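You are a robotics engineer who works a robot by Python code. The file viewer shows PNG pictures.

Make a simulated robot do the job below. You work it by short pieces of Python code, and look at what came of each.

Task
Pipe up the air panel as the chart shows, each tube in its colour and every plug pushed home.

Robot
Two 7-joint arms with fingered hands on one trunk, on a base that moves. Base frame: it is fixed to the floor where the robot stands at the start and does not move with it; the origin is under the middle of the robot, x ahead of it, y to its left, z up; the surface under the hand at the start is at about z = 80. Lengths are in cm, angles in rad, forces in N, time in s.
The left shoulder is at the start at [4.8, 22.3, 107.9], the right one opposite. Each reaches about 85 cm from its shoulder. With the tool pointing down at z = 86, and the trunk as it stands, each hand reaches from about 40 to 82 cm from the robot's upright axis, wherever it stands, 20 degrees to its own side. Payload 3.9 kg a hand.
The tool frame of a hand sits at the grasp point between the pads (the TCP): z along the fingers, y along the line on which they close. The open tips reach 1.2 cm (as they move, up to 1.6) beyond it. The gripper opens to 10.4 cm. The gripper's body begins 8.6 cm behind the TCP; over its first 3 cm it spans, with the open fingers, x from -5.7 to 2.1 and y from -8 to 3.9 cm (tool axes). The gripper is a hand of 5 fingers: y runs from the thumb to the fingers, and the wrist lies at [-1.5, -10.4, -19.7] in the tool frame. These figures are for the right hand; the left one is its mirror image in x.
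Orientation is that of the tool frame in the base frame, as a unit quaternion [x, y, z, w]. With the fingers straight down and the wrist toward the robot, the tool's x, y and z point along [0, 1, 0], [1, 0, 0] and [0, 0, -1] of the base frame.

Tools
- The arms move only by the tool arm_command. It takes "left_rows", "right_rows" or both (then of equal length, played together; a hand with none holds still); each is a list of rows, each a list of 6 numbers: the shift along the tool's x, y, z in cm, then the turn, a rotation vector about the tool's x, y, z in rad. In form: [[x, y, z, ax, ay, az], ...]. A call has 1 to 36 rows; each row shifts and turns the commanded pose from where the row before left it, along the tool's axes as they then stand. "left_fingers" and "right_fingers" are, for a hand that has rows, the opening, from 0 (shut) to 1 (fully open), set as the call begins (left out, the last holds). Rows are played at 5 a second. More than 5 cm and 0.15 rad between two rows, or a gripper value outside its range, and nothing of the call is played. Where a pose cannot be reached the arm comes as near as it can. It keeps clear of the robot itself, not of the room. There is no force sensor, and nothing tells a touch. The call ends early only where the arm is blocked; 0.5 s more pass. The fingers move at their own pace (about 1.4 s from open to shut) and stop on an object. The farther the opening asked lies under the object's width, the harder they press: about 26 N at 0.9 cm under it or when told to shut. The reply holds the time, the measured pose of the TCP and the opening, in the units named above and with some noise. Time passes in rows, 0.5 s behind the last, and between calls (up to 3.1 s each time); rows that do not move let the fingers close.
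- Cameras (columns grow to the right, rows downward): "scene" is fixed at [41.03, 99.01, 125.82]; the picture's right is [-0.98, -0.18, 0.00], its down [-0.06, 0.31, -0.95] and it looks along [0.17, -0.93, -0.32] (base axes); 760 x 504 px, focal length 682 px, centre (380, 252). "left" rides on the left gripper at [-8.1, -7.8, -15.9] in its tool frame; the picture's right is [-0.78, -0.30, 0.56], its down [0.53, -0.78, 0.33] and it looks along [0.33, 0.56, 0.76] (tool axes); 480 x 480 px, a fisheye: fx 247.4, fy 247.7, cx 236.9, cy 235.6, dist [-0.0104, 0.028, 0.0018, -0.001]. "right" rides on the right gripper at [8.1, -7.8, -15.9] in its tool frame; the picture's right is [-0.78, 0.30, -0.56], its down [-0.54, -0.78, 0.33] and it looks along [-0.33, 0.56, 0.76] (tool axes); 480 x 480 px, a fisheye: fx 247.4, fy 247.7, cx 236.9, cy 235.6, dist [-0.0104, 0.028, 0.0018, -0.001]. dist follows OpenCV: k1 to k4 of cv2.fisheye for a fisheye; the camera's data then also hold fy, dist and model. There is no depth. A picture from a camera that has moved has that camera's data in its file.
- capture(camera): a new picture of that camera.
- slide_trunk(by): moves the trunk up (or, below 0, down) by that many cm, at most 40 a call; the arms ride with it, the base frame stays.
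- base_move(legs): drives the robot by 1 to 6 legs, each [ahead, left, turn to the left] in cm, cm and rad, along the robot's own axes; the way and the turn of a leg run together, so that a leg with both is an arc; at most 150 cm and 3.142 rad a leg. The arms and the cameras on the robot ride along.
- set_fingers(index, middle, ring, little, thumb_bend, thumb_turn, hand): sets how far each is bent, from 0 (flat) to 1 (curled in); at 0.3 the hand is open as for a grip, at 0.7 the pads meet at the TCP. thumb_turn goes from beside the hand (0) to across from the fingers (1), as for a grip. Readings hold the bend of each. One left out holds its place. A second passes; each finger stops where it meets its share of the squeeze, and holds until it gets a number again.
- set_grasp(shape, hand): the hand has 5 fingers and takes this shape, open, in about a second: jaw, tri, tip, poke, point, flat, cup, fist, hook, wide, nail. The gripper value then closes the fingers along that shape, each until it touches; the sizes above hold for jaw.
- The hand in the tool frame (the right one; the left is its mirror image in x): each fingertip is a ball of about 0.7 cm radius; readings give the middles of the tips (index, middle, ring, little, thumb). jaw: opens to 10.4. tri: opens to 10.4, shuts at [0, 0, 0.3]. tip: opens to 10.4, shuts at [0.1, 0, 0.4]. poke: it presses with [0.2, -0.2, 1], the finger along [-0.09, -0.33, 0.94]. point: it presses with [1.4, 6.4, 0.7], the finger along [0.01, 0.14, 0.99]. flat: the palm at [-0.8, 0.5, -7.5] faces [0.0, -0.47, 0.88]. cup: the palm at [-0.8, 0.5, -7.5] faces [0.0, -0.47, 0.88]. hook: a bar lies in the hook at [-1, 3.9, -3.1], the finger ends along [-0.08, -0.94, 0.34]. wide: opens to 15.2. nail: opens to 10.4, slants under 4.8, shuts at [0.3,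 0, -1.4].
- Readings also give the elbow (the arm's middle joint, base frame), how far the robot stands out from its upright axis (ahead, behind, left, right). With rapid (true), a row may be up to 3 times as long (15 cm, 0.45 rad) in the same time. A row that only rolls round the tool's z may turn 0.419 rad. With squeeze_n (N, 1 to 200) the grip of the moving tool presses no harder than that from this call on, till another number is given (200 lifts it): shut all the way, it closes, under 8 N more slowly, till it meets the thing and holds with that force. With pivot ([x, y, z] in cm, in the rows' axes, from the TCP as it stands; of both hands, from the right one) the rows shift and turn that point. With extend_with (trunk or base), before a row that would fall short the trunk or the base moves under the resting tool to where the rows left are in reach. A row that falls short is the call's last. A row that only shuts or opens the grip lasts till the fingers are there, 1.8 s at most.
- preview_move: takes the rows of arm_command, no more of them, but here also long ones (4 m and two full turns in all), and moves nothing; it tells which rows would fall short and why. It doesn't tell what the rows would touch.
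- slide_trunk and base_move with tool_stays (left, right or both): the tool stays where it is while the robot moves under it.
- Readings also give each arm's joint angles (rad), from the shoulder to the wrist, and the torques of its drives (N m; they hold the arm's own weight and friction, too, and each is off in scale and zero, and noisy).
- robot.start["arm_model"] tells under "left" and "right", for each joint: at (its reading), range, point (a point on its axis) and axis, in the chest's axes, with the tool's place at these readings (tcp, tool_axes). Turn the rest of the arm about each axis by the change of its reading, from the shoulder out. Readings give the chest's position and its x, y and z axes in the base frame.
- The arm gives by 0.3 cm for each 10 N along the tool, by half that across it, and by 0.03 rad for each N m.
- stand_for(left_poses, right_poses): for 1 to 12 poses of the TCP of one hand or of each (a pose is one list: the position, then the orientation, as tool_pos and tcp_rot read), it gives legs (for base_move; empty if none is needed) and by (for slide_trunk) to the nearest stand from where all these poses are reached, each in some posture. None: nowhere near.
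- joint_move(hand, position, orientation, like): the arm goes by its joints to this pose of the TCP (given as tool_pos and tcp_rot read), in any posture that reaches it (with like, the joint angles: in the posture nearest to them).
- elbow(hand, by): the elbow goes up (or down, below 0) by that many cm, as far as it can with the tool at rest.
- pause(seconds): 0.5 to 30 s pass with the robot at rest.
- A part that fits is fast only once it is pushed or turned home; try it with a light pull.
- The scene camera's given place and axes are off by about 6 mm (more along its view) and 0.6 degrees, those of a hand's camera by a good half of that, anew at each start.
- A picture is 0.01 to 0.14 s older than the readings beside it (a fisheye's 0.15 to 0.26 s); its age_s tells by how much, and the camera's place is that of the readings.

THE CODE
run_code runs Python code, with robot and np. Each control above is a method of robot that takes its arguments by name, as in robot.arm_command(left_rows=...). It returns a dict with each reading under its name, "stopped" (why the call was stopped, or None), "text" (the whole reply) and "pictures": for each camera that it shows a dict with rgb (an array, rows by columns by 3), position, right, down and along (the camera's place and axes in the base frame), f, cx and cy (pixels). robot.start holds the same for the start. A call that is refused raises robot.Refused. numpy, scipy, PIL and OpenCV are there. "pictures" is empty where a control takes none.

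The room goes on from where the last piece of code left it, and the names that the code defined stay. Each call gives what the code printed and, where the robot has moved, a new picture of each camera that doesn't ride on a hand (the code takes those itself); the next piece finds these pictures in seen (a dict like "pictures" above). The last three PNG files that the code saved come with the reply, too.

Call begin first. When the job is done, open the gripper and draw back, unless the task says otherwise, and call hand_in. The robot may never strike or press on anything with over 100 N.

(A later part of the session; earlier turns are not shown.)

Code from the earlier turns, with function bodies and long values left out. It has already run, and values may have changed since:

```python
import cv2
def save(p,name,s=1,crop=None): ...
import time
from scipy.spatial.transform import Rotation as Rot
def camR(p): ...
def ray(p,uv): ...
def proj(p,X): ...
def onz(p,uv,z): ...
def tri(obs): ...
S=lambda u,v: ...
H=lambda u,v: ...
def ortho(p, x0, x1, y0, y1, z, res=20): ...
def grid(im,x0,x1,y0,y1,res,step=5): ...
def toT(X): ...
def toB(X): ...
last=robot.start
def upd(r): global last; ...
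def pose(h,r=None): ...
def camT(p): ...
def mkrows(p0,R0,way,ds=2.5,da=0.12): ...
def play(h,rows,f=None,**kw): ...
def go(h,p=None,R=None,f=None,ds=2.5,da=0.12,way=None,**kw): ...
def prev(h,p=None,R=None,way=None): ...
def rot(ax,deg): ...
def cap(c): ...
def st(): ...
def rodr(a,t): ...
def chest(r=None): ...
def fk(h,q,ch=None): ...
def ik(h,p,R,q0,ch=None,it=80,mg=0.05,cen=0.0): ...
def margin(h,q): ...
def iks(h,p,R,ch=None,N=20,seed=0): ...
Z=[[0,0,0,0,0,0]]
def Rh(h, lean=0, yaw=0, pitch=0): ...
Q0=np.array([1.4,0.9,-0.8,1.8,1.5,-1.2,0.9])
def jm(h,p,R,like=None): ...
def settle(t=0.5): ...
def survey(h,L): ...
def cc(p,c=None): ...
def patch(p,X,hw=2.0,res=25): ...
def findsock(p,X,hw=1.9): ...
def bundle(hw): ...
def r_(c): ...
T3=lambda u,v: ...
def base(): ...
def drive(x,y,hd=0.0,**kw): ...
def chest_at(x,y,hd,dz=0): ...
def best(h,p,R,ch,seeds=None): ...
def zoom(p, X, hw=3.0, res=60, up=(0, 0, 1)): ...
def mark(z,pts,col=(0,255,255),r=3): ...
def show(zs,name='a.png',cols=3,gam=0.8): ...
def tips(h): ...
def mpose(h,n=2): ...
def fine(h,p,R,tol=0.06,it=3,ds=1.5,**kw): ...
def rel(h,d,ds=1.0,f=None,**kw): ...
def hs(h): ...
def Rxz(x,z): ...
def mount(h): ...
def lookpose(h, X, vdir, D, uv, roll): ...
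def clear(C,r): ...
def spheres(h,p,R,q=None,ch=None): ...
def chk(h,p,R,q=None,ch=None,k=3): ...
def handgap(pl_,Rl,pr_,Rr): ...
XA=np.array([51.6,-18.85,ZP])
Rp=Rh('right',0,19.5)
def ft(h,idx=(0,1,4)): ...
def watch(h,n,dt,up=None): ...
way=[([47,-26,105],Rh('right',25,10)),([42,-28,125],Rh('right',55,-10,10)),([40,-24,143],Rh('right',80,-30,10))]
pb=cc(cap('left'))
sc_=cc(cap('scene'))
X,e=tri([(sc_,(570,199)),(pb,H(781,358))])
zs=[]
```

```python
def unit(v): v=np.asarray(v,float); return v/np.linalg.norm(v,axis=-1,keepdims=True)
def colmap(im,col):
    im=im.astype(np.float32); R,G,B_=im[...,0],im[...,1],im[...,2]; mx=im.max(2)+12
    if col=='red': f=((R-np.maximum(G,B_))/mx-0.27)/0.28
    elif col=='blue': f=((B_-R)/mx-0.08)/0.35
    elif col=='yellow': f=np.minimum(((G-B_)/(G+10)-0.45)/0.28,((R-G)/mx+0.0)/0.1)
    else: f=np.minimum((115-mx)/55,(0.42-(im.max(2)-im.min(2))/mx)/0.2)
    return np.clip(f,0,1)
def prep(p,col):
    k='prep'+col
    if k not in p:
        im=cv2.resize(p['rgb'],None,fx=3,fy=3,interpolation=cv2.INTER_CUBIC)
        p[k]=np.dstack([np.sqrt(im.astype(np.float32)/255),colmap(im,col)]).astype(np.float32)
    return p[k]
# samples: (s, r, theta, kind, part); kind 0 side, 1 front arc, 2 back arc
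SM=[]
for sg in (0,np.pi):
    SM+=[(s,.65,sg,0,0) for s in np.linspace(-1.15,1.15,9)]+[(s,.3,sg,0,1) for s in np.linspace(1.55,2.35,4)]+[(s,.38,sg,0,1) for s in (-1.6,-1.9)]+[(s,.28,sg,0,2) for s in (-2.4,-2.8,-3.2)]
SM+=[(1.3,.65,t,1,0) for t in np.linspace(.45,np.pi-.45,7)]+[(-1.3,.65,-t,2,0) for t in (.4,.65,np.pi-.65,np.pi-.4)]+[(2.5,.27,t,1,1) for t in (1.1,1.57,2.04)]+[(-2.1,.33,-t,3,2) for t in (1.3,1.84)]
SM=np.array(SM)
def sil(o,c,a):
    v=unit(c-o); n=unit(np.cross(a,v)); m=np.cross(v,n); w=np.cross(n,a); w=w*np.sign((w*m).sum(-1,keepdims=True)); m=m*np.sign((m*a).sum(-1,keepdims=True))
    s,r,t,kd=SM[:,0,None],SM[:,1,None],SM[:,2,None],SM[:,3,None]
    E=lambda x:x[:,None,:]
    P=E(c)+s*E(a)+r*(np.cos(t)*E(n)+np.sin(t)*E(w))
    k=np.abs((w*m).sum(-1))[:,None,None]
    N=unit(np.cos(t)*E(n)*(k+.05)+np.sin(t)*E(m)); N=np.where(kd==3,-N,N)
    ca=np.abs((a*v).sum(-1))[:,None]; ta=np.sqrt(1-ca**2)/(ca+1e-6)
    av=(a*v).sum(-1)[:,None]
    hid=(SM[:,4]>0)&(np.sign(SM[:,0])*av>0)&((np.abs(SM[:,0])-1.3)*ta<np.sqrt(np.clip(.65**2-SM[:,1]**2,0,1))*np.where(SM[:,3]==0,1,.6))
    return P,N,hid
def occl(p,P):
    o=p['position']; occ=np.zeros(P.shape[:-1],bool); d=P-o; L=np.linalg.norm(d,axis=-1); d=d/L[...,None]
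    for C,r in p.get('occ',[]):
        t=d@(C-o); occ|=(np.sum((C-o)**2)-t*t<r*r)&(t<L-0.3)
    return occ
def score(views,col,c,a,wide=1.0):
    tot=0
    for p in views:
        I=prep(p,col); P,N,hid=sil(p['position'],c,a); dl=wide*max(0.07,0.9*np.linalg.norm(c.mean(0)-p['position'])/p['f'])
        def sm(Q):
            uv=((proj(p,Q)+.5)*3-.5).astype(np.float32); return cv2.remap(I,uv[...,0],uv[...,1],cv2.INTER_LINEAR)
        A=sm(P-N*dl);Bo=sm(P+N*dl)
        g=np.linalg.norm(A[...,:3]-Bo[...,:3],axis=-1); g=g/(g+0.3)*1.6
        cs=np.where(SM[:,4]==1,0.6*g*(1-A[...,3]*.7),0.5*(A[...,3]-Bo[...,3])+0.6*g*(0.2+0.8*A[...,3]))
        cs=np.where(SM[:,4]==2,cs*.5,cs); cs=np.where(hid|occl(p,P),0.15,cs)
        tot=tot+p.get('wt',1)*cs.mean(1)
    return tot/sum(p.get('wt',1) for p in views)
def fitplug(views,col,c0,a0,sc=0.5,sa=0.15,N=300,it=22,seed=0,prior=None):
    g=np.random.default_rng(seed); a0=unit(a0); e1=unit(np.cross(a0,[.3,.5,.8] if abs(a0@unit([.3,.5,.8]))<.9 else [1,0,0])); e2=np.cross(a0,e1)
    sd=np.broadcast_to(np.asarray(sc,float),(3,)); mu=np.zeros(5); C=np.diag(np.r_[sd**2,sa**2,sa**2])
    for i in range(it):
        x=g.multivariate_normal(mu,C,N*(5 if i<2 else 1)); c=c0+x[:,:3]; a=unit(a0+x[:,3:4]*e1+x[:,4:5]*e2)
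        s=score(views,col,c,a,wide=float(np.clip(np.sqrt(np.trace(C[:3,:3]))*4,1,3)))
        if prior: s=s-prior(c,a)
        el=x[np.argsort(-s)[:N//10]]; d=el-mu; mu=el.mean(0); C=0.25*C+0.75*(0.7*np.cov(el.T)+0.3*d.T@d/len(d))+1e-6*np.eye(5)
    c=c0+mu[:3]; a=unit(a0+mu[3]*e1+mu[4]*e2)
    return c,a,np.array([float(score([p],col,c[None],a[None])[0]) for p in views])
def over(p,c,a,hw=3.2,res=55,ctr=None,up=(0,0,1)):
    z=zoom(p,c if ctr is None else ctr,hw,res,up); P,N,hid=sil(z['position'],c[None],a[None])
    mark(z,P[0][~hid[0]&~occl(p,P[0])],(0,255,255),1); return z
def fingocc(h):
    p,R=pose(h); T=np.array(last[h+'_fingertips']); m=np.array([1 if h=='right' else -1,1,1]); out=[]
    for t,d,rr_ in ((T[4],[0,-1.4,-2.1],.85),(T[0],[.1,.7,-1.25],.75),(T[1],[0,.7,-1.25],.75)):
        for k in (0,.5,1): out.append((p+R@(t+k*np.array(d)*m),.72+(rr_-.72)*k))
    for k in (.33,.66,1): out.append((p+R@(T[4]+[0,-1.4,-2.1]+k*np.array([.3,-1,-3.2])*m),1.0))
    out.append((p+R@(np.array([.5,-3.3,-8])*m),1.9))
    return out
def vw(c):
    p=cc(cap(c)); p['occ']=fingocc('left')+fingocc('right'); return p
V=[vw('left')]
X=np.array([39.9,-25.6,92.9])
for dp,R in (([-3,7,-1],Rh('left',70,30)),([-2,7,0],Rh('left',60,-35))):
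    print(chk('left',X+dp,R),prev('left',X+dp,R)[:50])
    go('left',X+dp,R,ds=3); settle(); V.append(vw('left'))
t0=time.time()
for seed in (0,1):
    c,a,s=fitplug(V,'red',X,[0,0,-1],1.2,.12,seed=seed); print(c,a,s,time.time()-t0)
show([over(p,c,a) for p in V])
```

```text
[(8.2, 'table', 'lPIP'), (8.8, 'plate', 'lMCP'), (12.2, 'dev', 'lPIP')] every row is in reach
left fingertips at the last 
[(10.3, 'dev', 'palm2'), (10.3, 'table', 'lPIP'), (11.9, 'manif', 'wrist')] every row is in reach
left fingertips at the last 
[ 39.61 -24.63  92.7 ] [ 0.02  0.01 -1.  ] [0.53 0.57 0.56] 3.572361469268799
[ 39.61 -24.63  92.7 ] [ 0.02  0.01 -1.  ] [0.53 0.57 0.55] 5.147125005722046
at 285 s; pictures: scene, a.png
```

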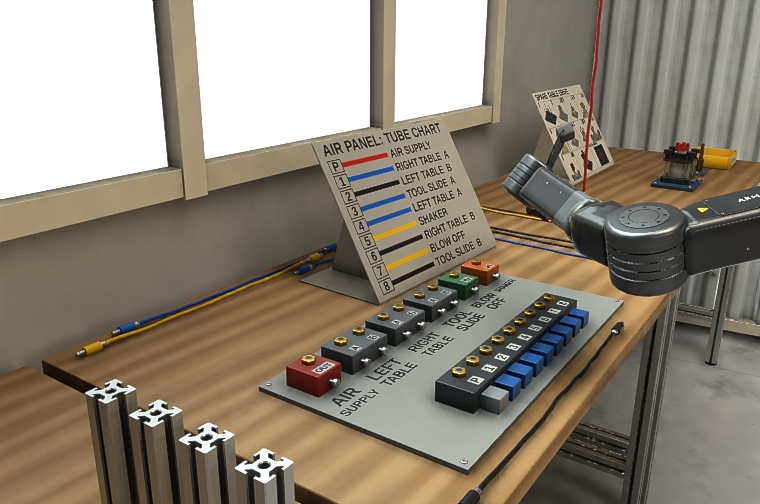

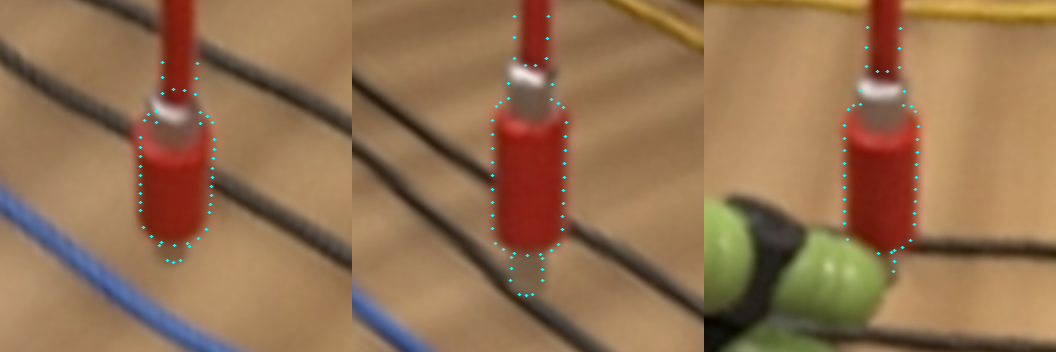

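```python
def alignR(R,a_from,a_to):
    v=np.cross(a_from,a_to); s=np.linalg.norm(v)
    return R if s<1e-9 else Rot.from_rotvec(v/s*np.arctan2(s,np.dot(a_from,a_to))).as_matrix()@R
def vgrip(h,c,a,phi=45,yaw=0,back=0.2):
    R=alignR(Rh(h,phi,yaw),np.array([0,0,-1.]),a); return c-back*a-R@[0,0,0.38],R
p,R=vgrip('left',c,a)
go('left',p+[0,4,1],R,f=0.33,ds=2)
fine('left',p,R)
v0=vw('left'); zs=[over(v0,c,a,up=(1,0,0))]; print(ft('left'))
play('left',Z,0.0,squeeze_n=10); settle()
for i in range(5):
    settle(.5 if i==0 else 5); print(last['t'],last['left_width'],ft('left')); zs.append(over(vw('left'),c,a,up=(1,0,0)))
show(zs); print(last['right_width'])
```

```text
[-0.9   2.39  0.43  0.9   2.53  0.4  -0.05 -2.51  0.31]
295.9 0.76 [-0.87  0.91  0.42  0.78  0.95  0.34  0.01 -1.44  0.3 ]
300.9 0.76 [-0.87  0.91  0.42  0.94  0.74  0.32  0.01 -1.44  0.3 ]
305.9 0.76 [-0.87  0.91  0.42  0.94  0.74  0.32  0.01 -1.44  0.3 ]
310.9 0.76 [-0.87  0.91  0.42  0.94  0.74  0.32  0.01 -1.44  0.3 ]
315.9 0.73 [-0.73  0.87  0.51  0.94  0.74  0.32  0.01 -1.44  0.3 ]
0.63
at 316 s; pictures: scene, a.png
```

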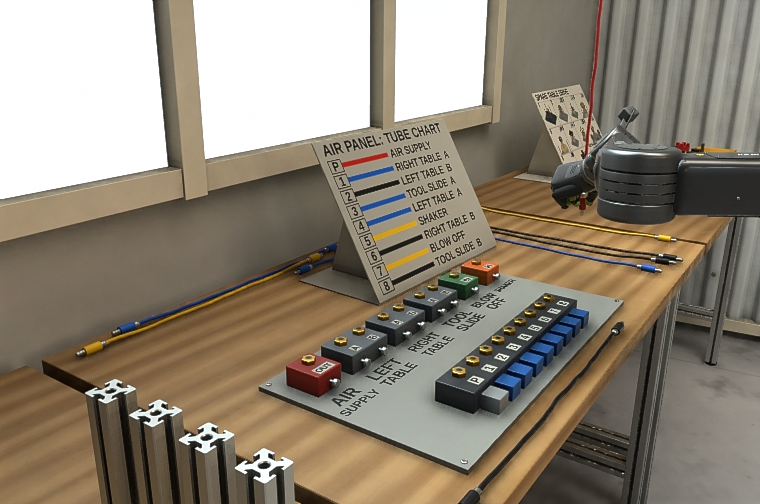

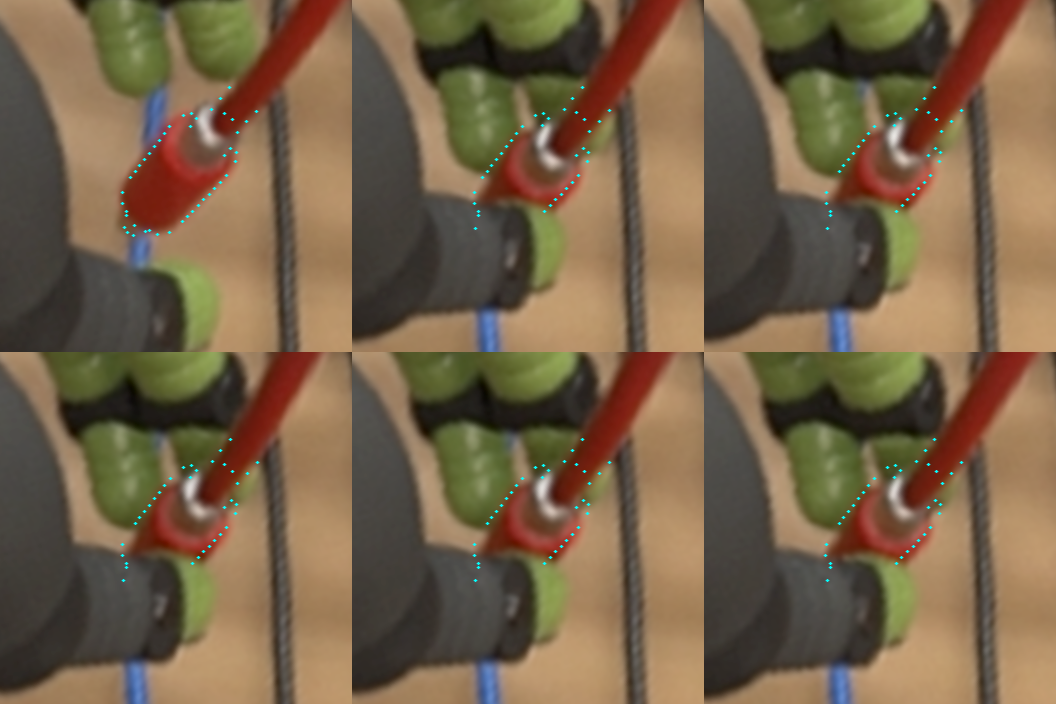

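```python
st()
q=np.array(last['left_joint angles'])
at=np.array([.707,0,.707])
for qq in ([1.9,0.7,-1.0,1.7,1.2,-0.6,0],[1.9,0.7,-1.0,1.7,1.2,-0.6,-1],[1.9,0.7,-1.0,1.7,1.2,-0.6,-2],[2.1,0.7,-1.0,1.5,1.2,-0.3,-1.5],[2.1,0.7,-1.0,1.5,1.2,0,-2]):
    p,R,P,_=fk('left',qq); print(qq,p,'tube',-R@at,'z',R[:,2],'x',R[:,0])
```

```text
left [ 39.54 -24.33  93.1 ] x [ 0.02  0.71 -0.7 ] y [ 1.   -0.01  0.02] z [ 0.01 -0.7  -0.71] w 0.73 q [ 1.7   0.64 -1.61  1.89  0.89 -0.73  1.84] elb [ 17.73  19.   107.48]
right [ 39.91 -24.06 143.  ] x [0.08 0.16 0.98] y [ 0.76 -0.64  0.04] z [ 0.64  0.75 -0.17] w 0.63 q [ 2.5   0.49 -1.41  1.53  1.11 -1.2   2.42] elb [ 10.57 -56.78 129.23]
base [-14.92 -21.03] -0.6 trunk [-19.9, 19.2] t 315.9
[1.9, 0.7, -1.0, 1.7, 1.2, -0.6, 0] [ 43.3  -15.19 132.29] tube [-0.98 -0.18 -0.06] z [ 0.82 -0.41 -0.4 ] x [0.57 0.66 0.49]
[1.9, 0.7, -1.0, 1.7, 1.2, -0.6, -1] [ 45.22 -12.85 134.38] tube [-0.65 -0.   -0.76] z [ 0.99 -0.14  0.09] x [-0.07  0.15  0.99]
[1.9, 0.7, -1.0, 1.7, 1.2, -0.6, -2] [ 44.72 -12.56 138.01] tube [-0.08  0.54 -0.84] z [ 0.75 -0.26  0.6 ] x [-0.64 -0.5   0.58]
[2.1, 0.7, -1.0, 1.5, 1.2, -0.3, -1.5] [ 41.09  -6.23 153.45] tube [-0.04 -0.   -1.  ] z [ 0.73 -0.01  0.68] x [-0.68  0.02  0.73]
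[2.1, 0.7, -1.0, 1.5, 1.2, 0, -2] [ 34.75  -5.6  158.96] tube [ 0.47  0.15 -0.87] z [ 0.28 -0.01  0.96] x [-0.94 -0.2   0.27]
at 316 s; pictures: none, as the robot has not moved
```

```python
def rows2(wl,wr,ds=2.5,da=0.12):
    pl0,Rl0=pose('left');pr0,Rr0=pose('right');L=[];Rr=[]
    def seg(p0,R0,p1,R1,n):
        rv=Rot.from_matrix(R0.T@R1).as_rotvec(); R=R0; out=[]
        for i in range(n):
            out.append([float(v) for v in np.r_[R.T@(p1-p0)/n,rv/n]]); R=R@Rot.from_rotvec(rv/n).as_matrix()
        return out
    for (pl1,Rl1),(pr1,Rr1) in zip(wl,wr):
        pl1=np.array(pl1,float);pr1=np.array(pr1,float)
        n=max(1,int(np.ceil(max(np.linalg.norm(pl1-pl0)/ds,np.linalg.norm(pr1-pr0)/ds,Rot.from_matrix(Rl0.T@Rl1).magnitude()/da,Rot.from_matrix(Rr0.T@Rr1).magnitude()/da))))
        L+=seg(pl0,Rl0,pl1,Rl1,n);Rr+=seg(pr0,Rr0,pr1,Rr1,n); pl0,Rl0,pr0,Rr0=pl1,Rl1,pr1,Rr1
    return L,Rr
def go2(wl,wr,ds=2.5,da=0.12):
    L,Rr=rows2(wl,wr,ds,da)
    for i in range(0,len(L),36):
        r=upd(robot.arm_command(left_rows=L[i:i+36],right_rows=Rr[i:i+36]))
        if r.get('stopped'): return False
    for h,w in (('left',wl),('right',wr)):
        p1,R1=pose(h); e=np.linalg.norm(p1-w[-1][0]); a_=Rot.from_matrix(R1.T@w[-1][1]).magnitude()
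        if e>0.8 or a_>0.04: print(h,'off by %.2f cm %.3f rad'%(e,a_)); return False
    return True
def prev2(wl,wr):
    L,Rr=rows2(wl,wr,1000,0.8); return robot.preview_move(left_rows=L,right_rows=Rr)['text'].split('\n')[0][:300]
RL=[fk('left',[1.9,0.7,-1.0,1.7,1.2,-0.6,j])[1] for j in (1.0,0,-1.4)]
wl=[([42,-16,108],RL[0]),([44,-12,124],RL[1]),([46,-16,144],RL[2])]
R0=pose('right')[1]
wr=[([40,-30,138],R0),([38,-36,126],R0),([38,-34,118],R0)]
print(prev2(wl,wr)); print([handgap(*a_,*b_) for a_,b_ in zip(wl,wr)])
zs=[]
for a_,b_ in zip(wl,wr):
    ok=go2([a_],[b_],2,0.1); print(last['left_width'],last['right_width']); zs+=[cap('left'),cap('right')]
    if not ok: break
show(zs[::2]+zs[1::2],gam=1); st()
```

```text
every row is in reach
[(28.9, 'iMCP', 'tIP'), (21.6, 'iPIP', 'tIP'), (25.2, 'iMCP', 'tIP')]
0.63 0.59
0.7 0.79
0.62 0.71
left [ 45.99 -16.22 143.93] x [-0.34 -0.13  0.93] y [-0.09 -0.98 -0.17] z [ 0.94 -0.14  0.32] w 0.62 q [ 2.75  0.52 -2.1   1.43 -0.38  0.07  0.89] elb [  5.9   15.91 132.78]
right [ 37.97 -34.05 118.02] x [0.08 0.15 0.99] y [ 0.76 -0.64  0.03] z [ 0.64  0.75 -0.17] w 0.71 q [ 2.08  1.03 -1.53  2.29  0.59 -1.1   2.79] elb [  7.01 -70.32 114.95]
base [-14.92 -21.02] -0.6 trunk [-19.9, 19.2] t 325.9
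at 326 s; pictures: scene, a.png
```

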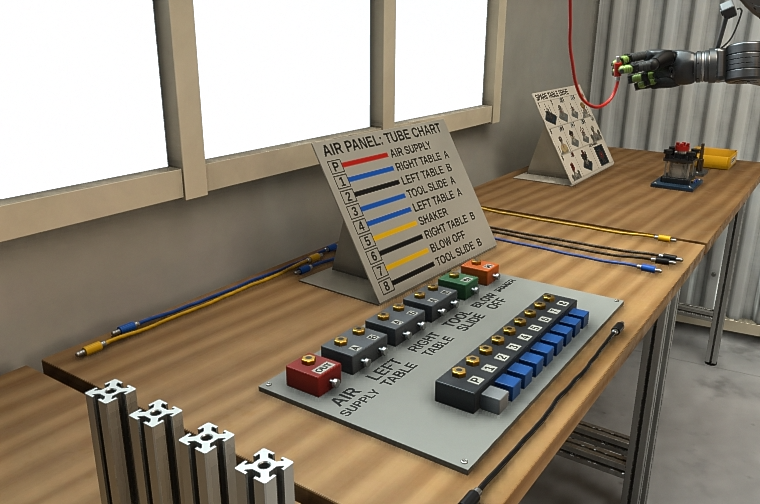

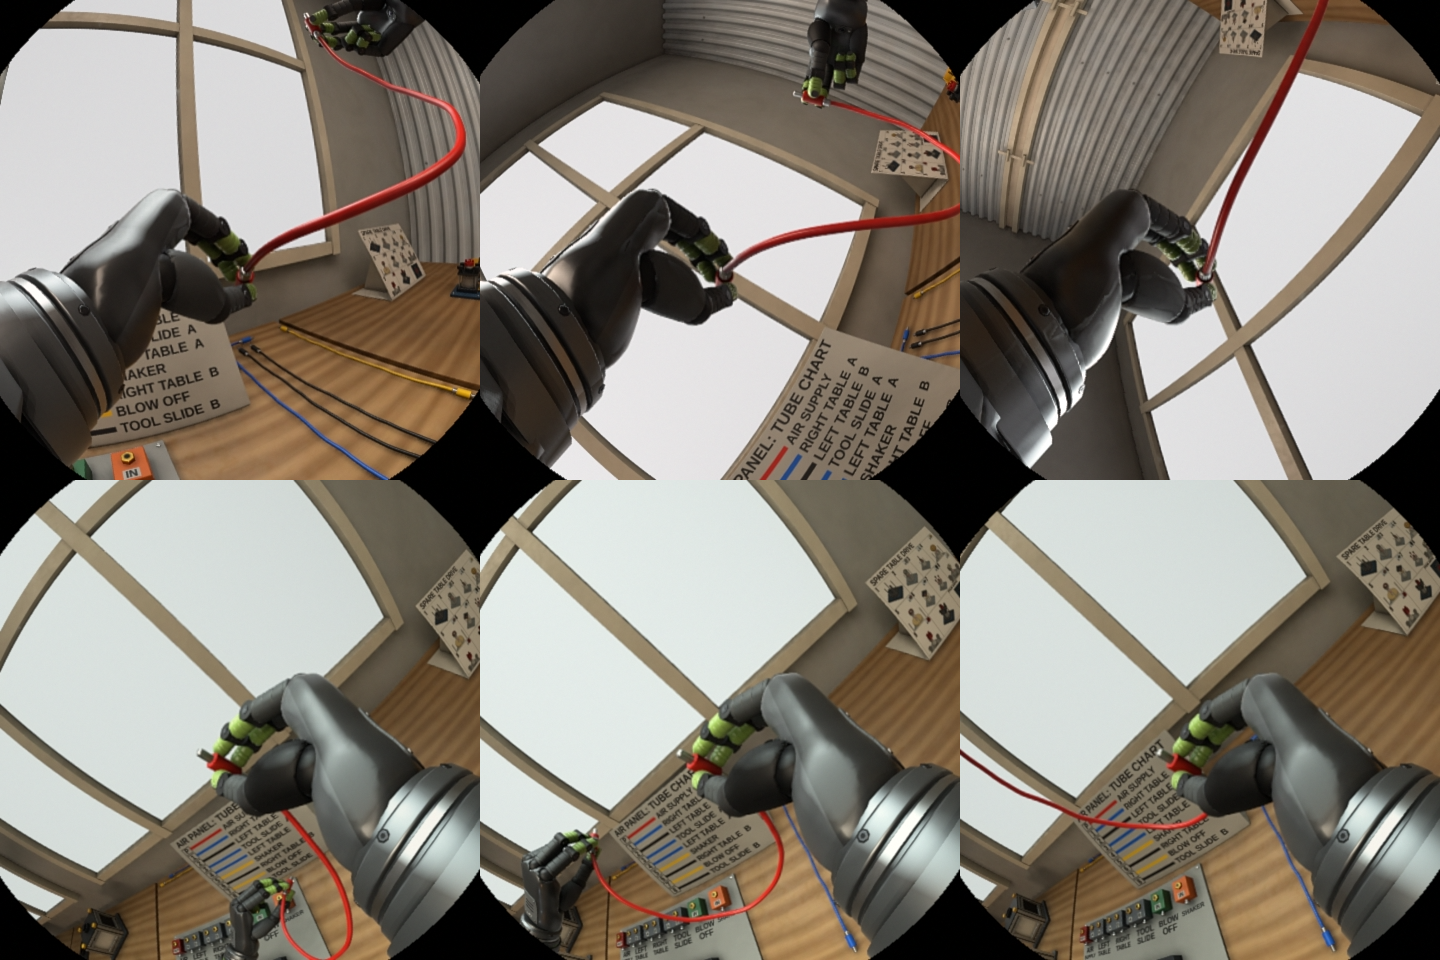

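```python
go('right',[38,-27,108],Rh('right',60,-10),ds=2)
play('right',Z,0.45); 
go('right',[34,-33,104],Rh('right',60,0),ds=2)
settle(8); print(last['left_width'])
pa=vw('right'); sc_=vw('scene'); save(pa,'r.png',2)
```

```text
0.66
at 339 s; pictures: scene, r.png
```

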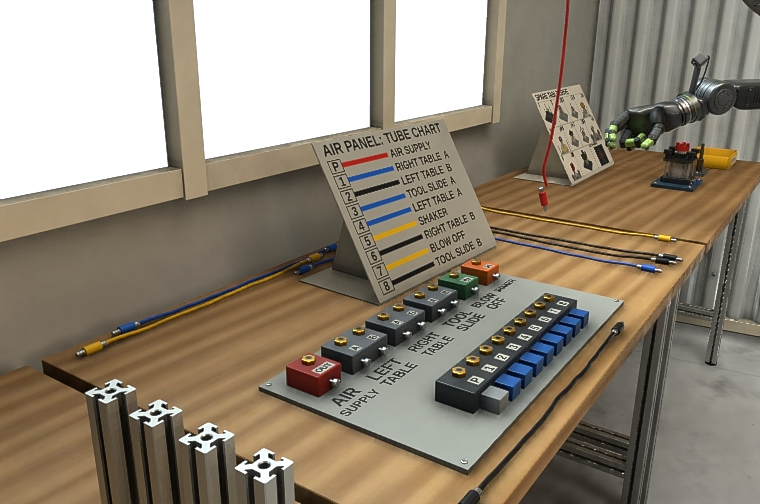

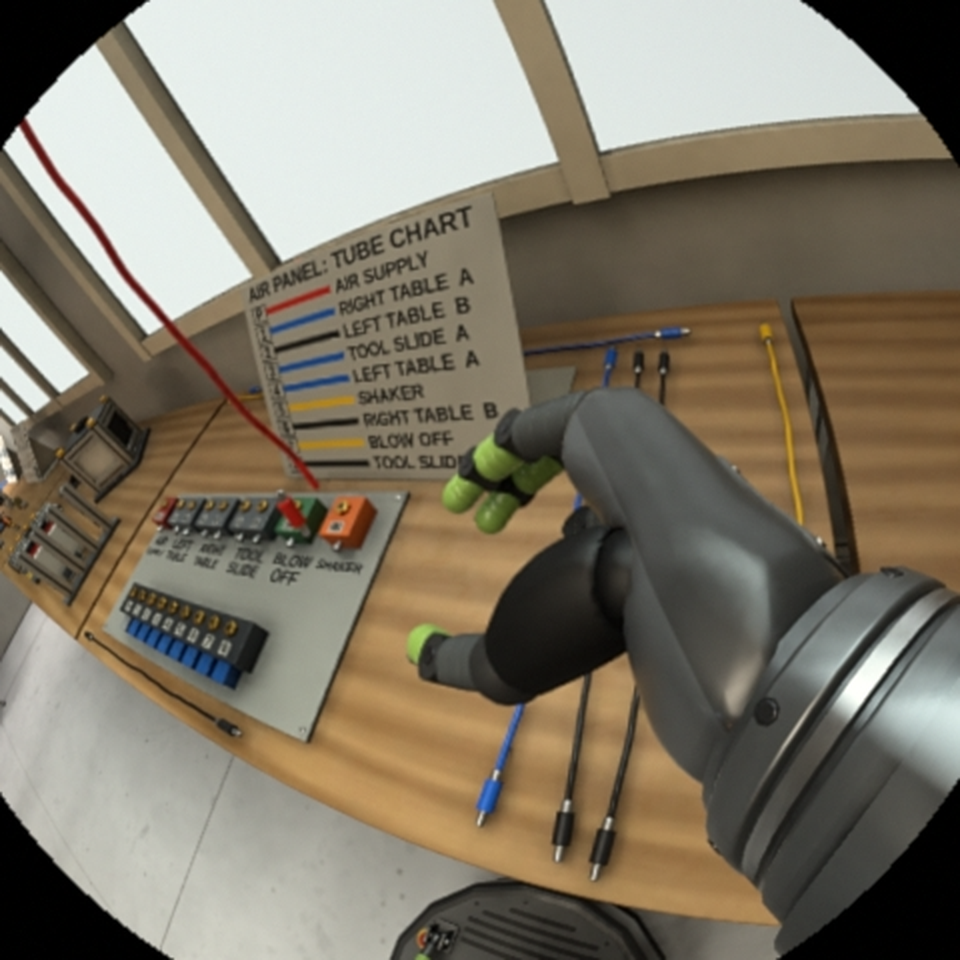

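```python
def still(h,X,tmax=40):
    prevz=None
    for i in range(tmax):
        settle(0.9 if i else 0.5); z=cv2.GaussianBlur(zoom(cap(h),X,5,10)['rgb'].astype(np.float32),(0,0),1.2); z/=z.mean((0,1))
        if prevz is not None:
            d=np.sort(np.abs(z-prevz).max(2).ravel())[-25]
            if d<0.10:
                cnt+=1
                if cnt>=2: return i,round(float(d),3)
            else: cnt=0
        else: cnt=0
        prevz=z
    return -1,d
def coarse(views,col,X,rng=(4,4,3),a=(0,0,-1)):
    a=unit(a); g=[np.arange(-r,r+.01,.25) for r in rng]; G=np.stack(np.meshgrid(*g,indexing='ij'),-1).reshape(-1,3)+X; tot=np.zeros(len(G))
    for p in views:
        F=np.ascontiguousarray(prep(p,col)[...,3]); v=unit(X-p['position']); n=unit(np.cross(a,v))
        def sm(Q):
            uv=np.round((proj(p,Q)+.5)*3-.5).astype(int); return F[np.clip(uv[:,1],0,F.shape[0]-1),np.clip(uv[:,0],0,F.shape[1]-1)]
        ins=np.mean([sm(G+s*a+r*n) for s in (-.6,.2,1.0) for r in (-.45,.45)],0); out=np.mean([sm(G+s*a+r*n) for s in (-.8,0,.8) for r in (-1.,1.)]+[sm(G+2.9*a)]*2,0)
        tot+=ins-out
    return G[tot.argmax()],tot.max()/len(views)
def findhang(h,col,X):
    s=1 if h=='right' else -1; X=np.array(X,float); V=[]
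    go(h,X+[-4,-10*s,1],Rh(h,65,-25*s),f=0.36,ds=3); print('still',still(h,X)); V.append(vw(h))
    go(h,X+[-5,-9*s,-1],Rh(h,65,30*s),ds=3); settle(); V.append(vw(h))
    c0,q=coarse(V,col,X); print('coarse',c0,round(q,2))
    go(h,c0+[-2,-6*s,1],Rh(h,45,0),ds=3); settle(); V.append(vw(h))
    c,a,sc=fitplug(V,col,c0,[0,0,-1],0.5,.15); print('fit',c,a,sc)
    return c,a,V
X,e=tri([(sc_,(543,199)),(pa,H(291,513))]); print(X,e)
c,a,V=findhang('right','red',[42,-16,93.5])
show([over(p,c,a) for p in V]); print(last['left_width'])
```

```text
[41.73 -9.78 96.07] [0.1 0.1]
still (10, 0.026)
coarse [ 41.   -14.25  95.75] 1.0
fit [ 40.94 -14.34  95.4 ] [-0.26 -0.21 -0.94] [0.54 0.58 0.56]
0.61
at 358 s; pictures: scene, a.png
```

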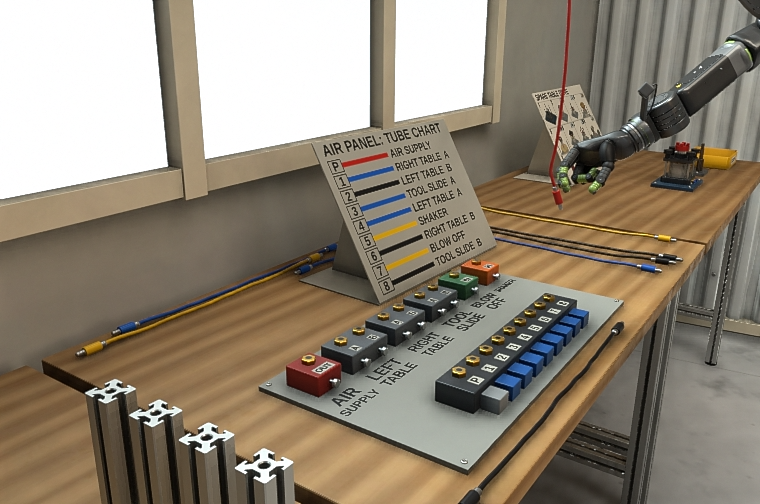

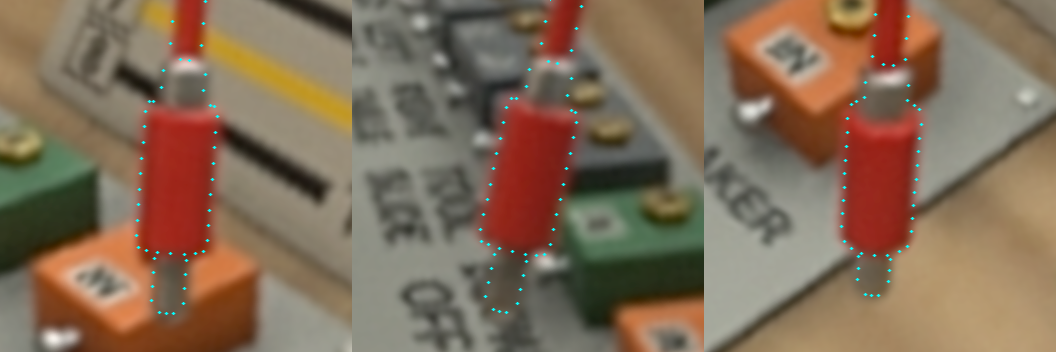

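```python
def takehang(h,c,a,phi=45,yaw=0,back=0.2,sq=10):
    s=1 if h=='right' else -1
    p,R=vgrip(h,c,a,phi,yaw,back)
    go(h,p-3*unit(R[:,2]-a*(R[:,2]@a))-0.8*a,R,f=0.33,ds=2)
    fine(h,p,R); v0=vw(h)
    play(h,Z,0.0,squeeze_n=sq); settle(1); v1=vw(h)
    print('held',h,last[h+'_width'],ft(h))
    return [over(v0,c,a,up=(1,0,0)),over(v1,c,a,up=(1,0,0))]
zs=takehang('right',c,a); show(zs)
wl=[([44,-2,128],RL[1]),([42,2,112],RL[0]),([40,0,103],Rh('left',55,0))]
wr=[([41,-18,97],Rh('right',45,0)),([41,-18,98],Rh('right',50,0)),([40,-16,100],Rh('right',55,0))]
print(prev2(wl,wr)); print([handgap(*a_,*b_) for a_,b_ in zip(wl,wr)])
```

```text
held right 0.63 [ 0.9   0.94  0.35 -0.91  0.71  0.43 -0.05 -1.48  0.21]
left hand would fall short: row 6 (row 6: joint 3, 7 at its end (1 is at the shoulder); short by 1.6 cm and 0.175 rad; another posture of the arm reaches the last pose; with extend_with the robot looks for a place from which the rows are in reach)
[(24.4, 'iDIP', 'cam'), (23.7, 'tIP', 'iDIP'), (15.9, 'iDIP', 'iDIP')]
at 369 s; pictures: scene, a.png
```

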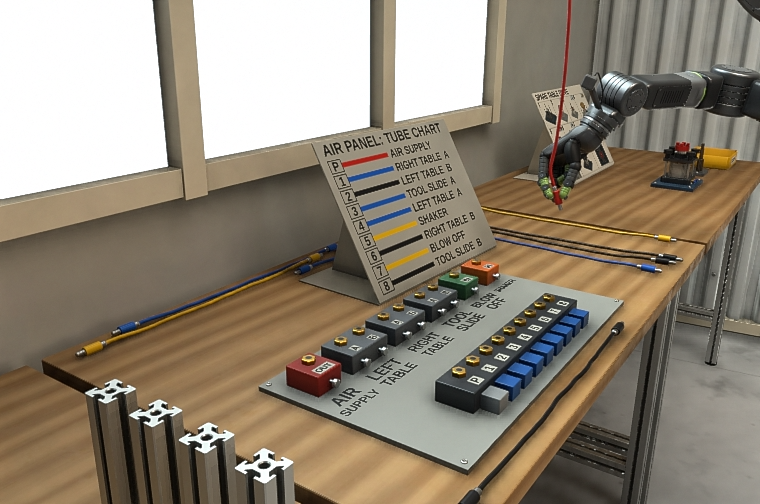

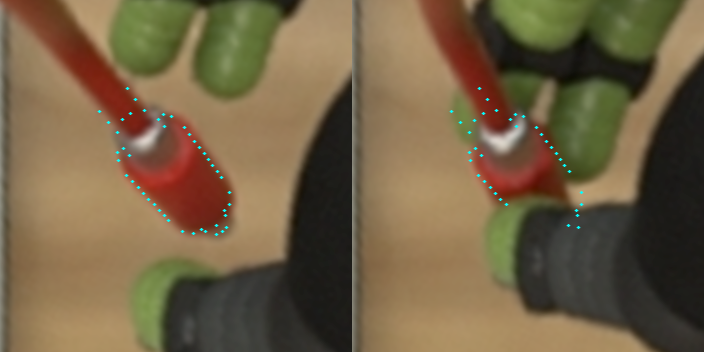

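```python
def jpath(h,q1,other=None,n=8):
    q0=np.array(last[h+'_joint angles']); o='left' if h=='right' else 'right'
    for t in np.linspace(0,1,n+1):
        q=q0+(q1-q0)*t; p,R,P,_=fk(h,q); po,Ro=pose(o)
        print(round(t,2),p,'dist',np.linalg.norm(p-po).round(1),chk(h,p,R,q,k=1),handgap(p,R,po,Ro) if h=='left' else handgap(po,Ro,p,R))
go2([([44,-6,134],pose('left')[1])],[([41,-18,99],Rh('right',45,0))])
st()
pL,RLt=np.array([40,4,106.]),Rh('left',45,0)
q1,n=ik('left',pL,RLt,Q0,cen=.5); print(q1); jpath('left',q1)
```

```text
left [ 43.76  -6.05 134.28] x [-0.34 -0.13  0.93] y [-0.09 -0.98 -0.17] z [ 0.94 -0.14  0.32] w 0.61 q [ 2.66  0.92 -2.07  1.78 -0.48  0.03  0.72] elb [  3.56  26.35 124.42]
right [ 41.04 -18.05  98.91] x [-0.    0.71  0.71] y [1. 0. 0.] z [-0.    0.71 -0.71] w 0.62 q [ 1.85  0.61 -1.62  1.81  1.14 -0.73  1.72] elb [ 17.41 -60.35 111.4 ]
base [-14.92 -21.03] -0.6 trunk [-19.9, 19.2] t 371.4
[ 1.33  1.09 -0.68  1.71  1.66 -1.18  0.81]
0.0 [ 43.71  -5.66 134.29] dist 37.6 [(35.7, 'manif', 'cam')] (18.3, 'iMCP', 'cam')
0.12 [ 45.2   -4.77 134.83] dist 38.5 [(34.5, 'table', 'upper')] (19.9, 'iMCP', 'cam')
0.25 [ 47.31  -2.35 133.61] dist 38.6 [(33.0, 'table', 'upper')] (18.8, 'cam', 'cam')
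0.38 [ 49.41   0.59 130.29] dist 37.4 [(30.5, 'sol', 'elbow')] (18.2, 'cam', 'cam')
0.5 [ 50.7    3.14 125.19] dist 35.1 [(27.6, 'sol', 'elbow')] (18.9, 'cam', 'cam')
0.62 [ 50.54   4.71 119.16] dist 31.9 [(25.1, 'sol', 'elbow')] (20.6, 'cam', 'cam')
0.75 [ 48.6    5.13 113.31] dist 28.3 [(23.0, 'table', 'elbow')] (22.9, 'cam', 'cam')
0.88 [ 44.96   4.7  108.69] dist 25.1 [(21.0, 'table', 'elbow')] (24.2, 'tIP', 'iDIP')
1.0 [ 40.   4. 106.] dist 23.2 [(19.7, 'table', 'elbow')] (22.5, 'iDIP', 'iDIP')
at 371 s; pictures: scene
```

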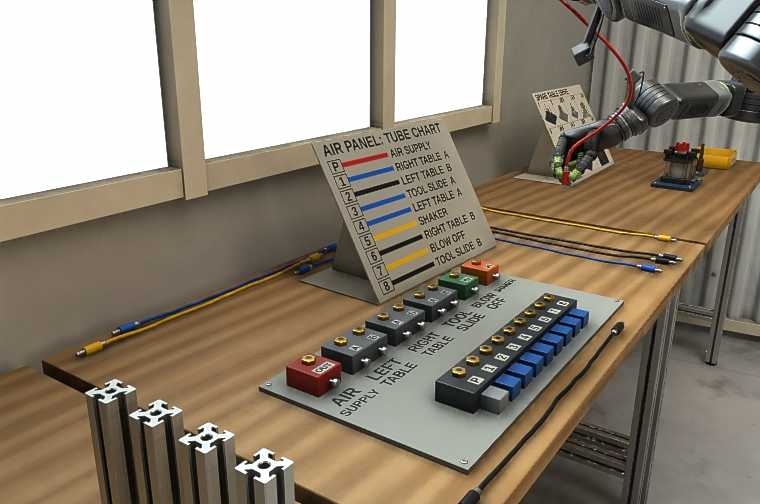

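```python
jm('left',pL,RLt,q1); print(last['left_width'],last['right_width'])
go2([([40,-6,100],Rh('left',55,0))],[([40,-18,100],Rh('right',55,0))]); settle()
a_,b_=vw('left'),vw('right'); save(a_,'l.png',2); save(b_,'r.png',2); st()
```

```text
Traceback (most recent call last):
  File "code39", line 2, in <module>
    jm('left',pL,RLt,q1); print(last['left_width'],last['right_width'])
    ~~^^^^^^^^^^^^^^^^^^
  File "code10", line 6, in jm
    r=upd(robot.joint_move(hand=h,position=[float(v) for v in toB(p)],orientation=[float(v) for v in Rot.from_matrix(RT@R).as_quat()],like=[float(v) for v in like]))
          ~~~~~~~~~~~~~~~~^^^^^^^^^^^^^^^^^^^^^^^^^^^^^^^^^^^^^^^^^^^^^^^^^^^^^^^^^^^^^^^^^^^^^^^^^^^^^^^^^^^^^^^^^^^^^^^^^^^^^^^^^^^^^^^^^^^^^^^^^^^^^^^^^^^^^^^^^^
Refused: it found no way there; nothing moved
at 372 s; pictures: scene
```

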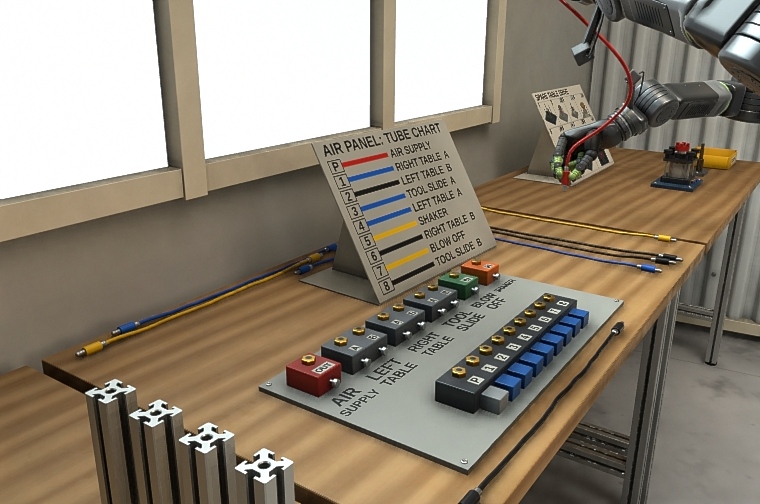

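```python
def jway(h,q1,n=8,q0=None):
    q0=np.array(last[h+'_joint angles']) if q0 is None else q0
    return [fk(h,q0+(q1-q0)*t)[:2] for t in np.linspace(0,1,n+1)[1:]]
w=jway('left',q1); print(prev('left',way=w)[:400])
qm=np.array([2.3,.9,-1.6,1.75,0.0,-0.7,0.3]); print(fk('left',qm)[:2])
w2=jway('left',qm,3)+jway('left',q1,6,qm); print(prev('left',way=w2)[:400]); print([np.linalg.norm(x[0]-pose('right')[0]).round(1) for x in w2])
```

```text
every row is in reach
left fingertips at the last pose, as now bent (base frame): [[38.7, -14.4, 106.3], [39.1, -13.1, 105.1], [40.7, -7.3, 108.8], [41.1, -6.2, 108.3], [37.0, -12.8, 105.7]]
(array([ 46.81,   4.01, 141.04]), array([[-0.48,  0.28,  0.83],
       [ 0.28, -0.85,  0.45],
       [ 0.83,  0.45,  0.33]]))
every row is in reach
left fingertips at the last pose, as now bent (base frame): [[38.6, -14.4, 106.3], [39.1, -13.1, 105.1], [40.7, -7.3, 108.8], [41.1, -6.2, 108.3], [37.0, -12.8, 105.7]]
[np.float64(42.4), np.float64(46.0), np.float64(47.9), np.float64(43.4), np.float64(38.4), np.float64(33.4), np.float64(28.8), np.float64(25.2), np.float64(23.2)]
at 372 s; pictures: scene
```

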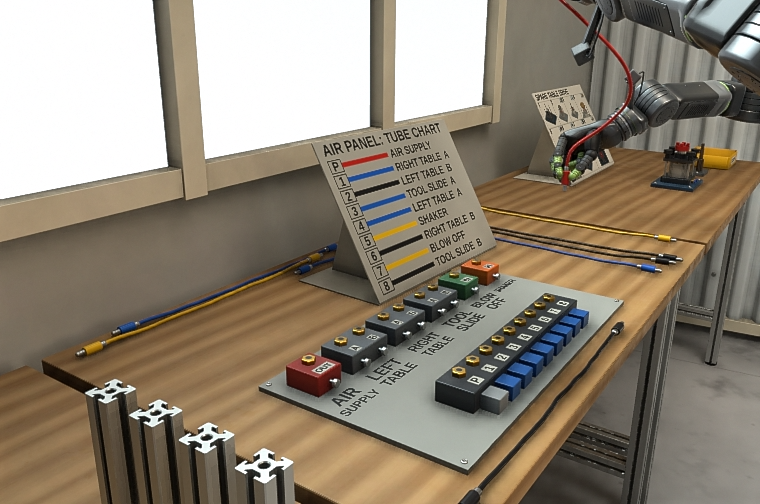

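```python
go('left',way=w[:4],ds=2,da=.1); print(last['left_width'],last['right_width'],np.array(last['left_joint angles']))
go('left',way=w[4:],ds=2,da=.1); print(last['left_width'],last['right_width'],np.array(last['left_joint angles']))
go2([([40,-6,100],Rh('left',55,0))],[([40,-18,100],Rh('right',55,0))]); settle()
a_,b_=vw('left'),vw('right'); save(a_,'l.png',2); save(b_,'r.png',2); st()
```

```text
0.61 0.58 [ 2.42  0.99 -1.97  1.74  0.37 -0.43  1.23]
0.61 0.56 [ 2.3   1.21 -1.99  1.71  2.12 -0.76  0.64]
left [ 40.12  -6.02 100.03] x [ 0.    0.58 -0.82] y [ 1. -0.  0.] z [-0.   -0.82 -0.58] w 0.61 q [ 2.15  1.09 -2.07  1.87  2.   -0.34  0.87] elb [  5.97  29.44 114.53]
right [ 40.04 -17.94 100.07] x [0.   0.58 0.82] y [ 1. -0. -0.] z [-0.    0.82 -0.58] w 0.65 q [ 1.76  0.67 -1.57  1.87  1.04 -0.61  1.84] elb [ 16.28 -62.66 109.6 ]
base [-14.92 -21.02] -0.6 trunk [-19.9, 19.2] t 381.8
at 382 s; pictures: scene, l.png, r.png
```

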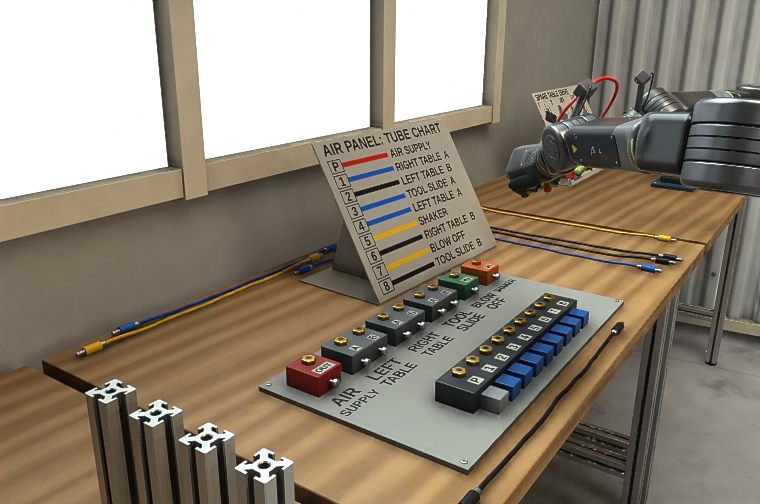

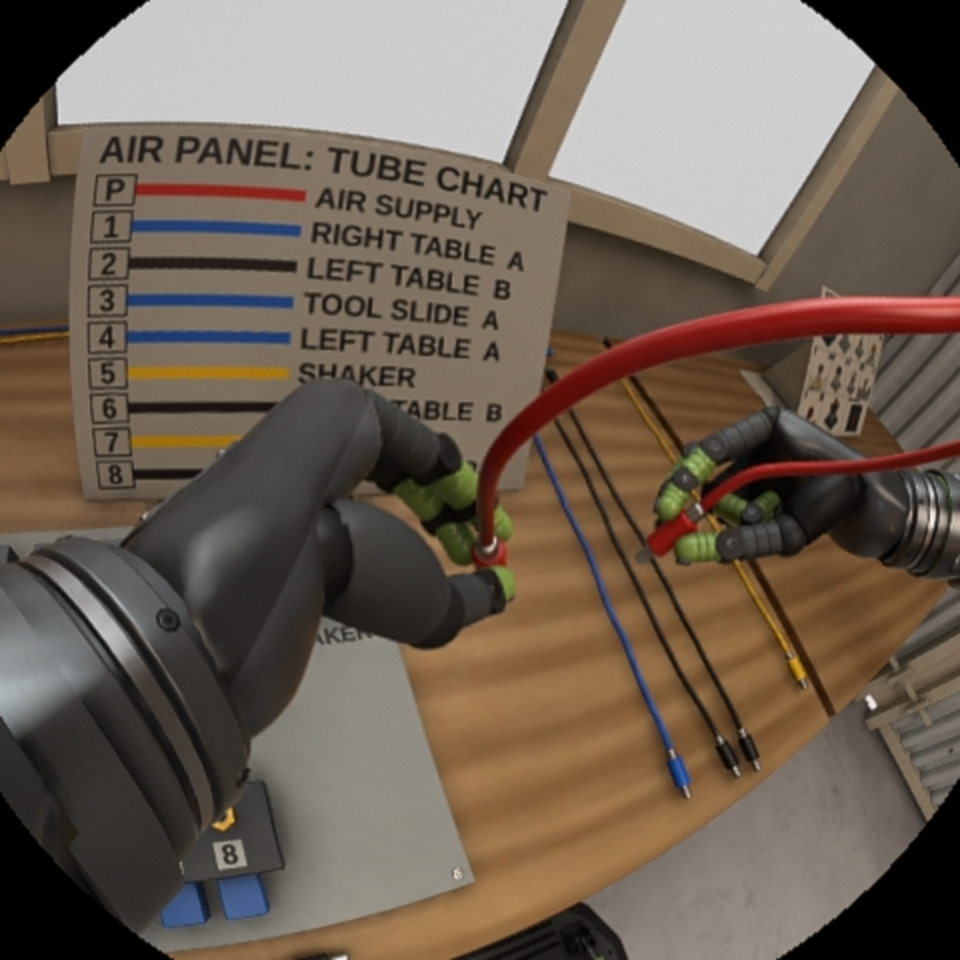

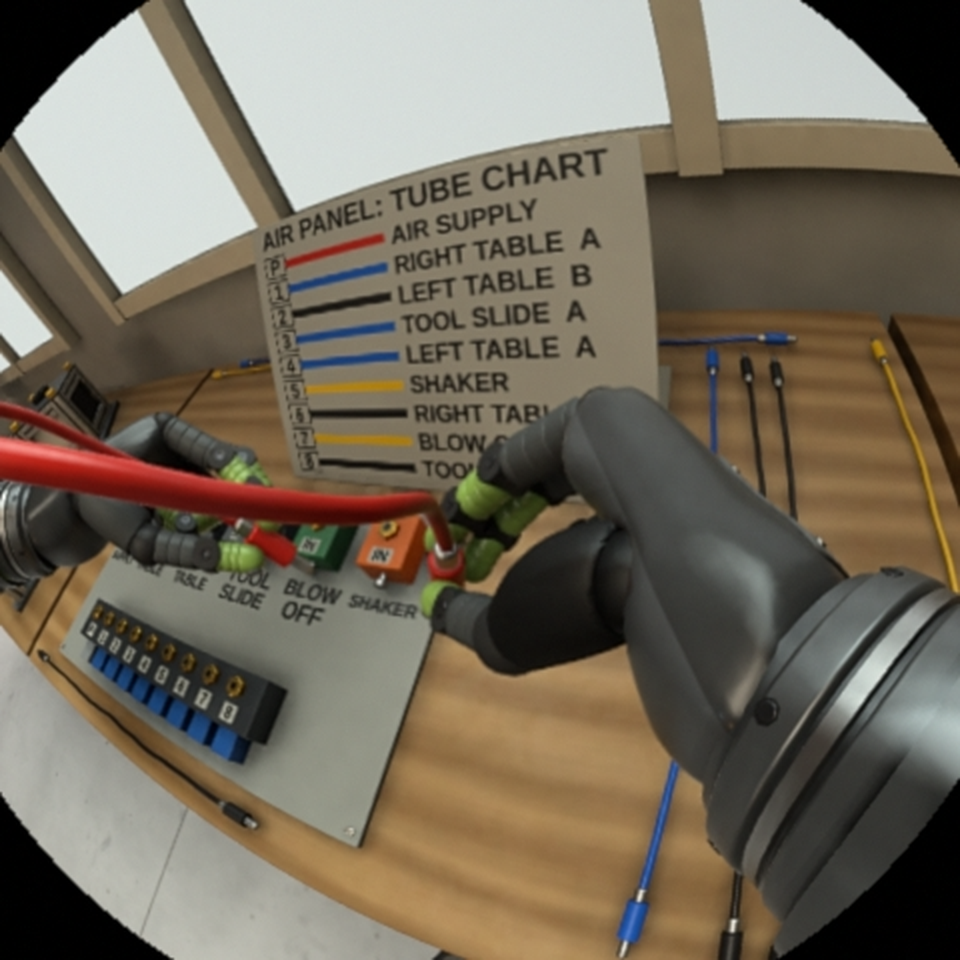

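```python
def vw(c):
    p=cc(cap(c)); p['occ']=fingocc('left')+fingocc('right'); p['poses']={h:pose(h) for h in ('left','right')}; return p
def intool(p,h):
    t,R=p['poses'][h]; q=dict(p); q['position']=(p['position']-t)@R
    for k in ('right','down','along'): q[k]=p[k]@R
    q['occ']=[((C-t)@R,r) for C,r in p['occ']]
    return q
IH={}
def inhand(h,views,col,init=None,sc=.2,sa=.15):
    s=1 if h=='right' else -1
    for p in views: prep(p,col)
    VV=[intool(p,h) for p in views]
    c0,a0=init or (np.array([-.14*s,-.3,.5]),np.array([-.7*s,0.1,.7]))
    rs=[fitplug(VV,col,c0,a0,sc,sa,seed=k,it=18) for k in (0,1)]
    c,a,sc_=max(rs,key=lambda r:r[2].mean()); IH[h]=(c,a)
    print(h,'c',c,'a',a,'tip',c+2.6*a,'phi %.0f tilt %.0f'%(np.degrees(np.arctan2(-s*a[0],a[2])),np.degrees(np.arcsin(a[1]))),sc_,'rep',np.linalg.norm(rs[0][0]+2.6*rs[0][1]-rs[1][0]-2.6*rs[1][1]).round(2))
    return [over(p,c,a,up=-a if p.get('hand')!=h else (0,1,0)) for p in VV]
V=[vw('left'),vw('right')]
for wl,wr in ((([34,-9,100],Rh('left',60,25)),([44,-17,103],Rh('right',75,25))),(([44,-7,103],Rh('left',75,-25)),([34,-15,100],Rh('right',60,-25)))):
    print(handgap(*wl,*wr),prev2([wl],[wr]))
    go2([wl],[wr]); settle(); V+=[vw('left'),vw('right')]
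zs=inhand('right',[V[1]]+V[0::2],'red')+inhand('left',[V[0]]+V[1::2],'red'); show(zs,cols=4)
```

```text
(12.5, 'iDIP', 'tIP') every row is in reach
(12.5, 'tIP', 'iDIP') every row is in reach
right c [ 0.04 -0.1   0.54] a [-0.59 -0.04  0.81] tip [-1.48 -0.22  2.64] phi 36 tilt -3 [0.32 0.51 0.18 0.48] rep 0.0
left c [ 0.07 -0.08  0.94] a [0.49 0.03 0.87] tip [1.34 0.01 3.21] phi 29 tilt 2 [0.29 0.45 0.5  0.48] rep 0.0
at 388 s; pictures: scene, a.png
```

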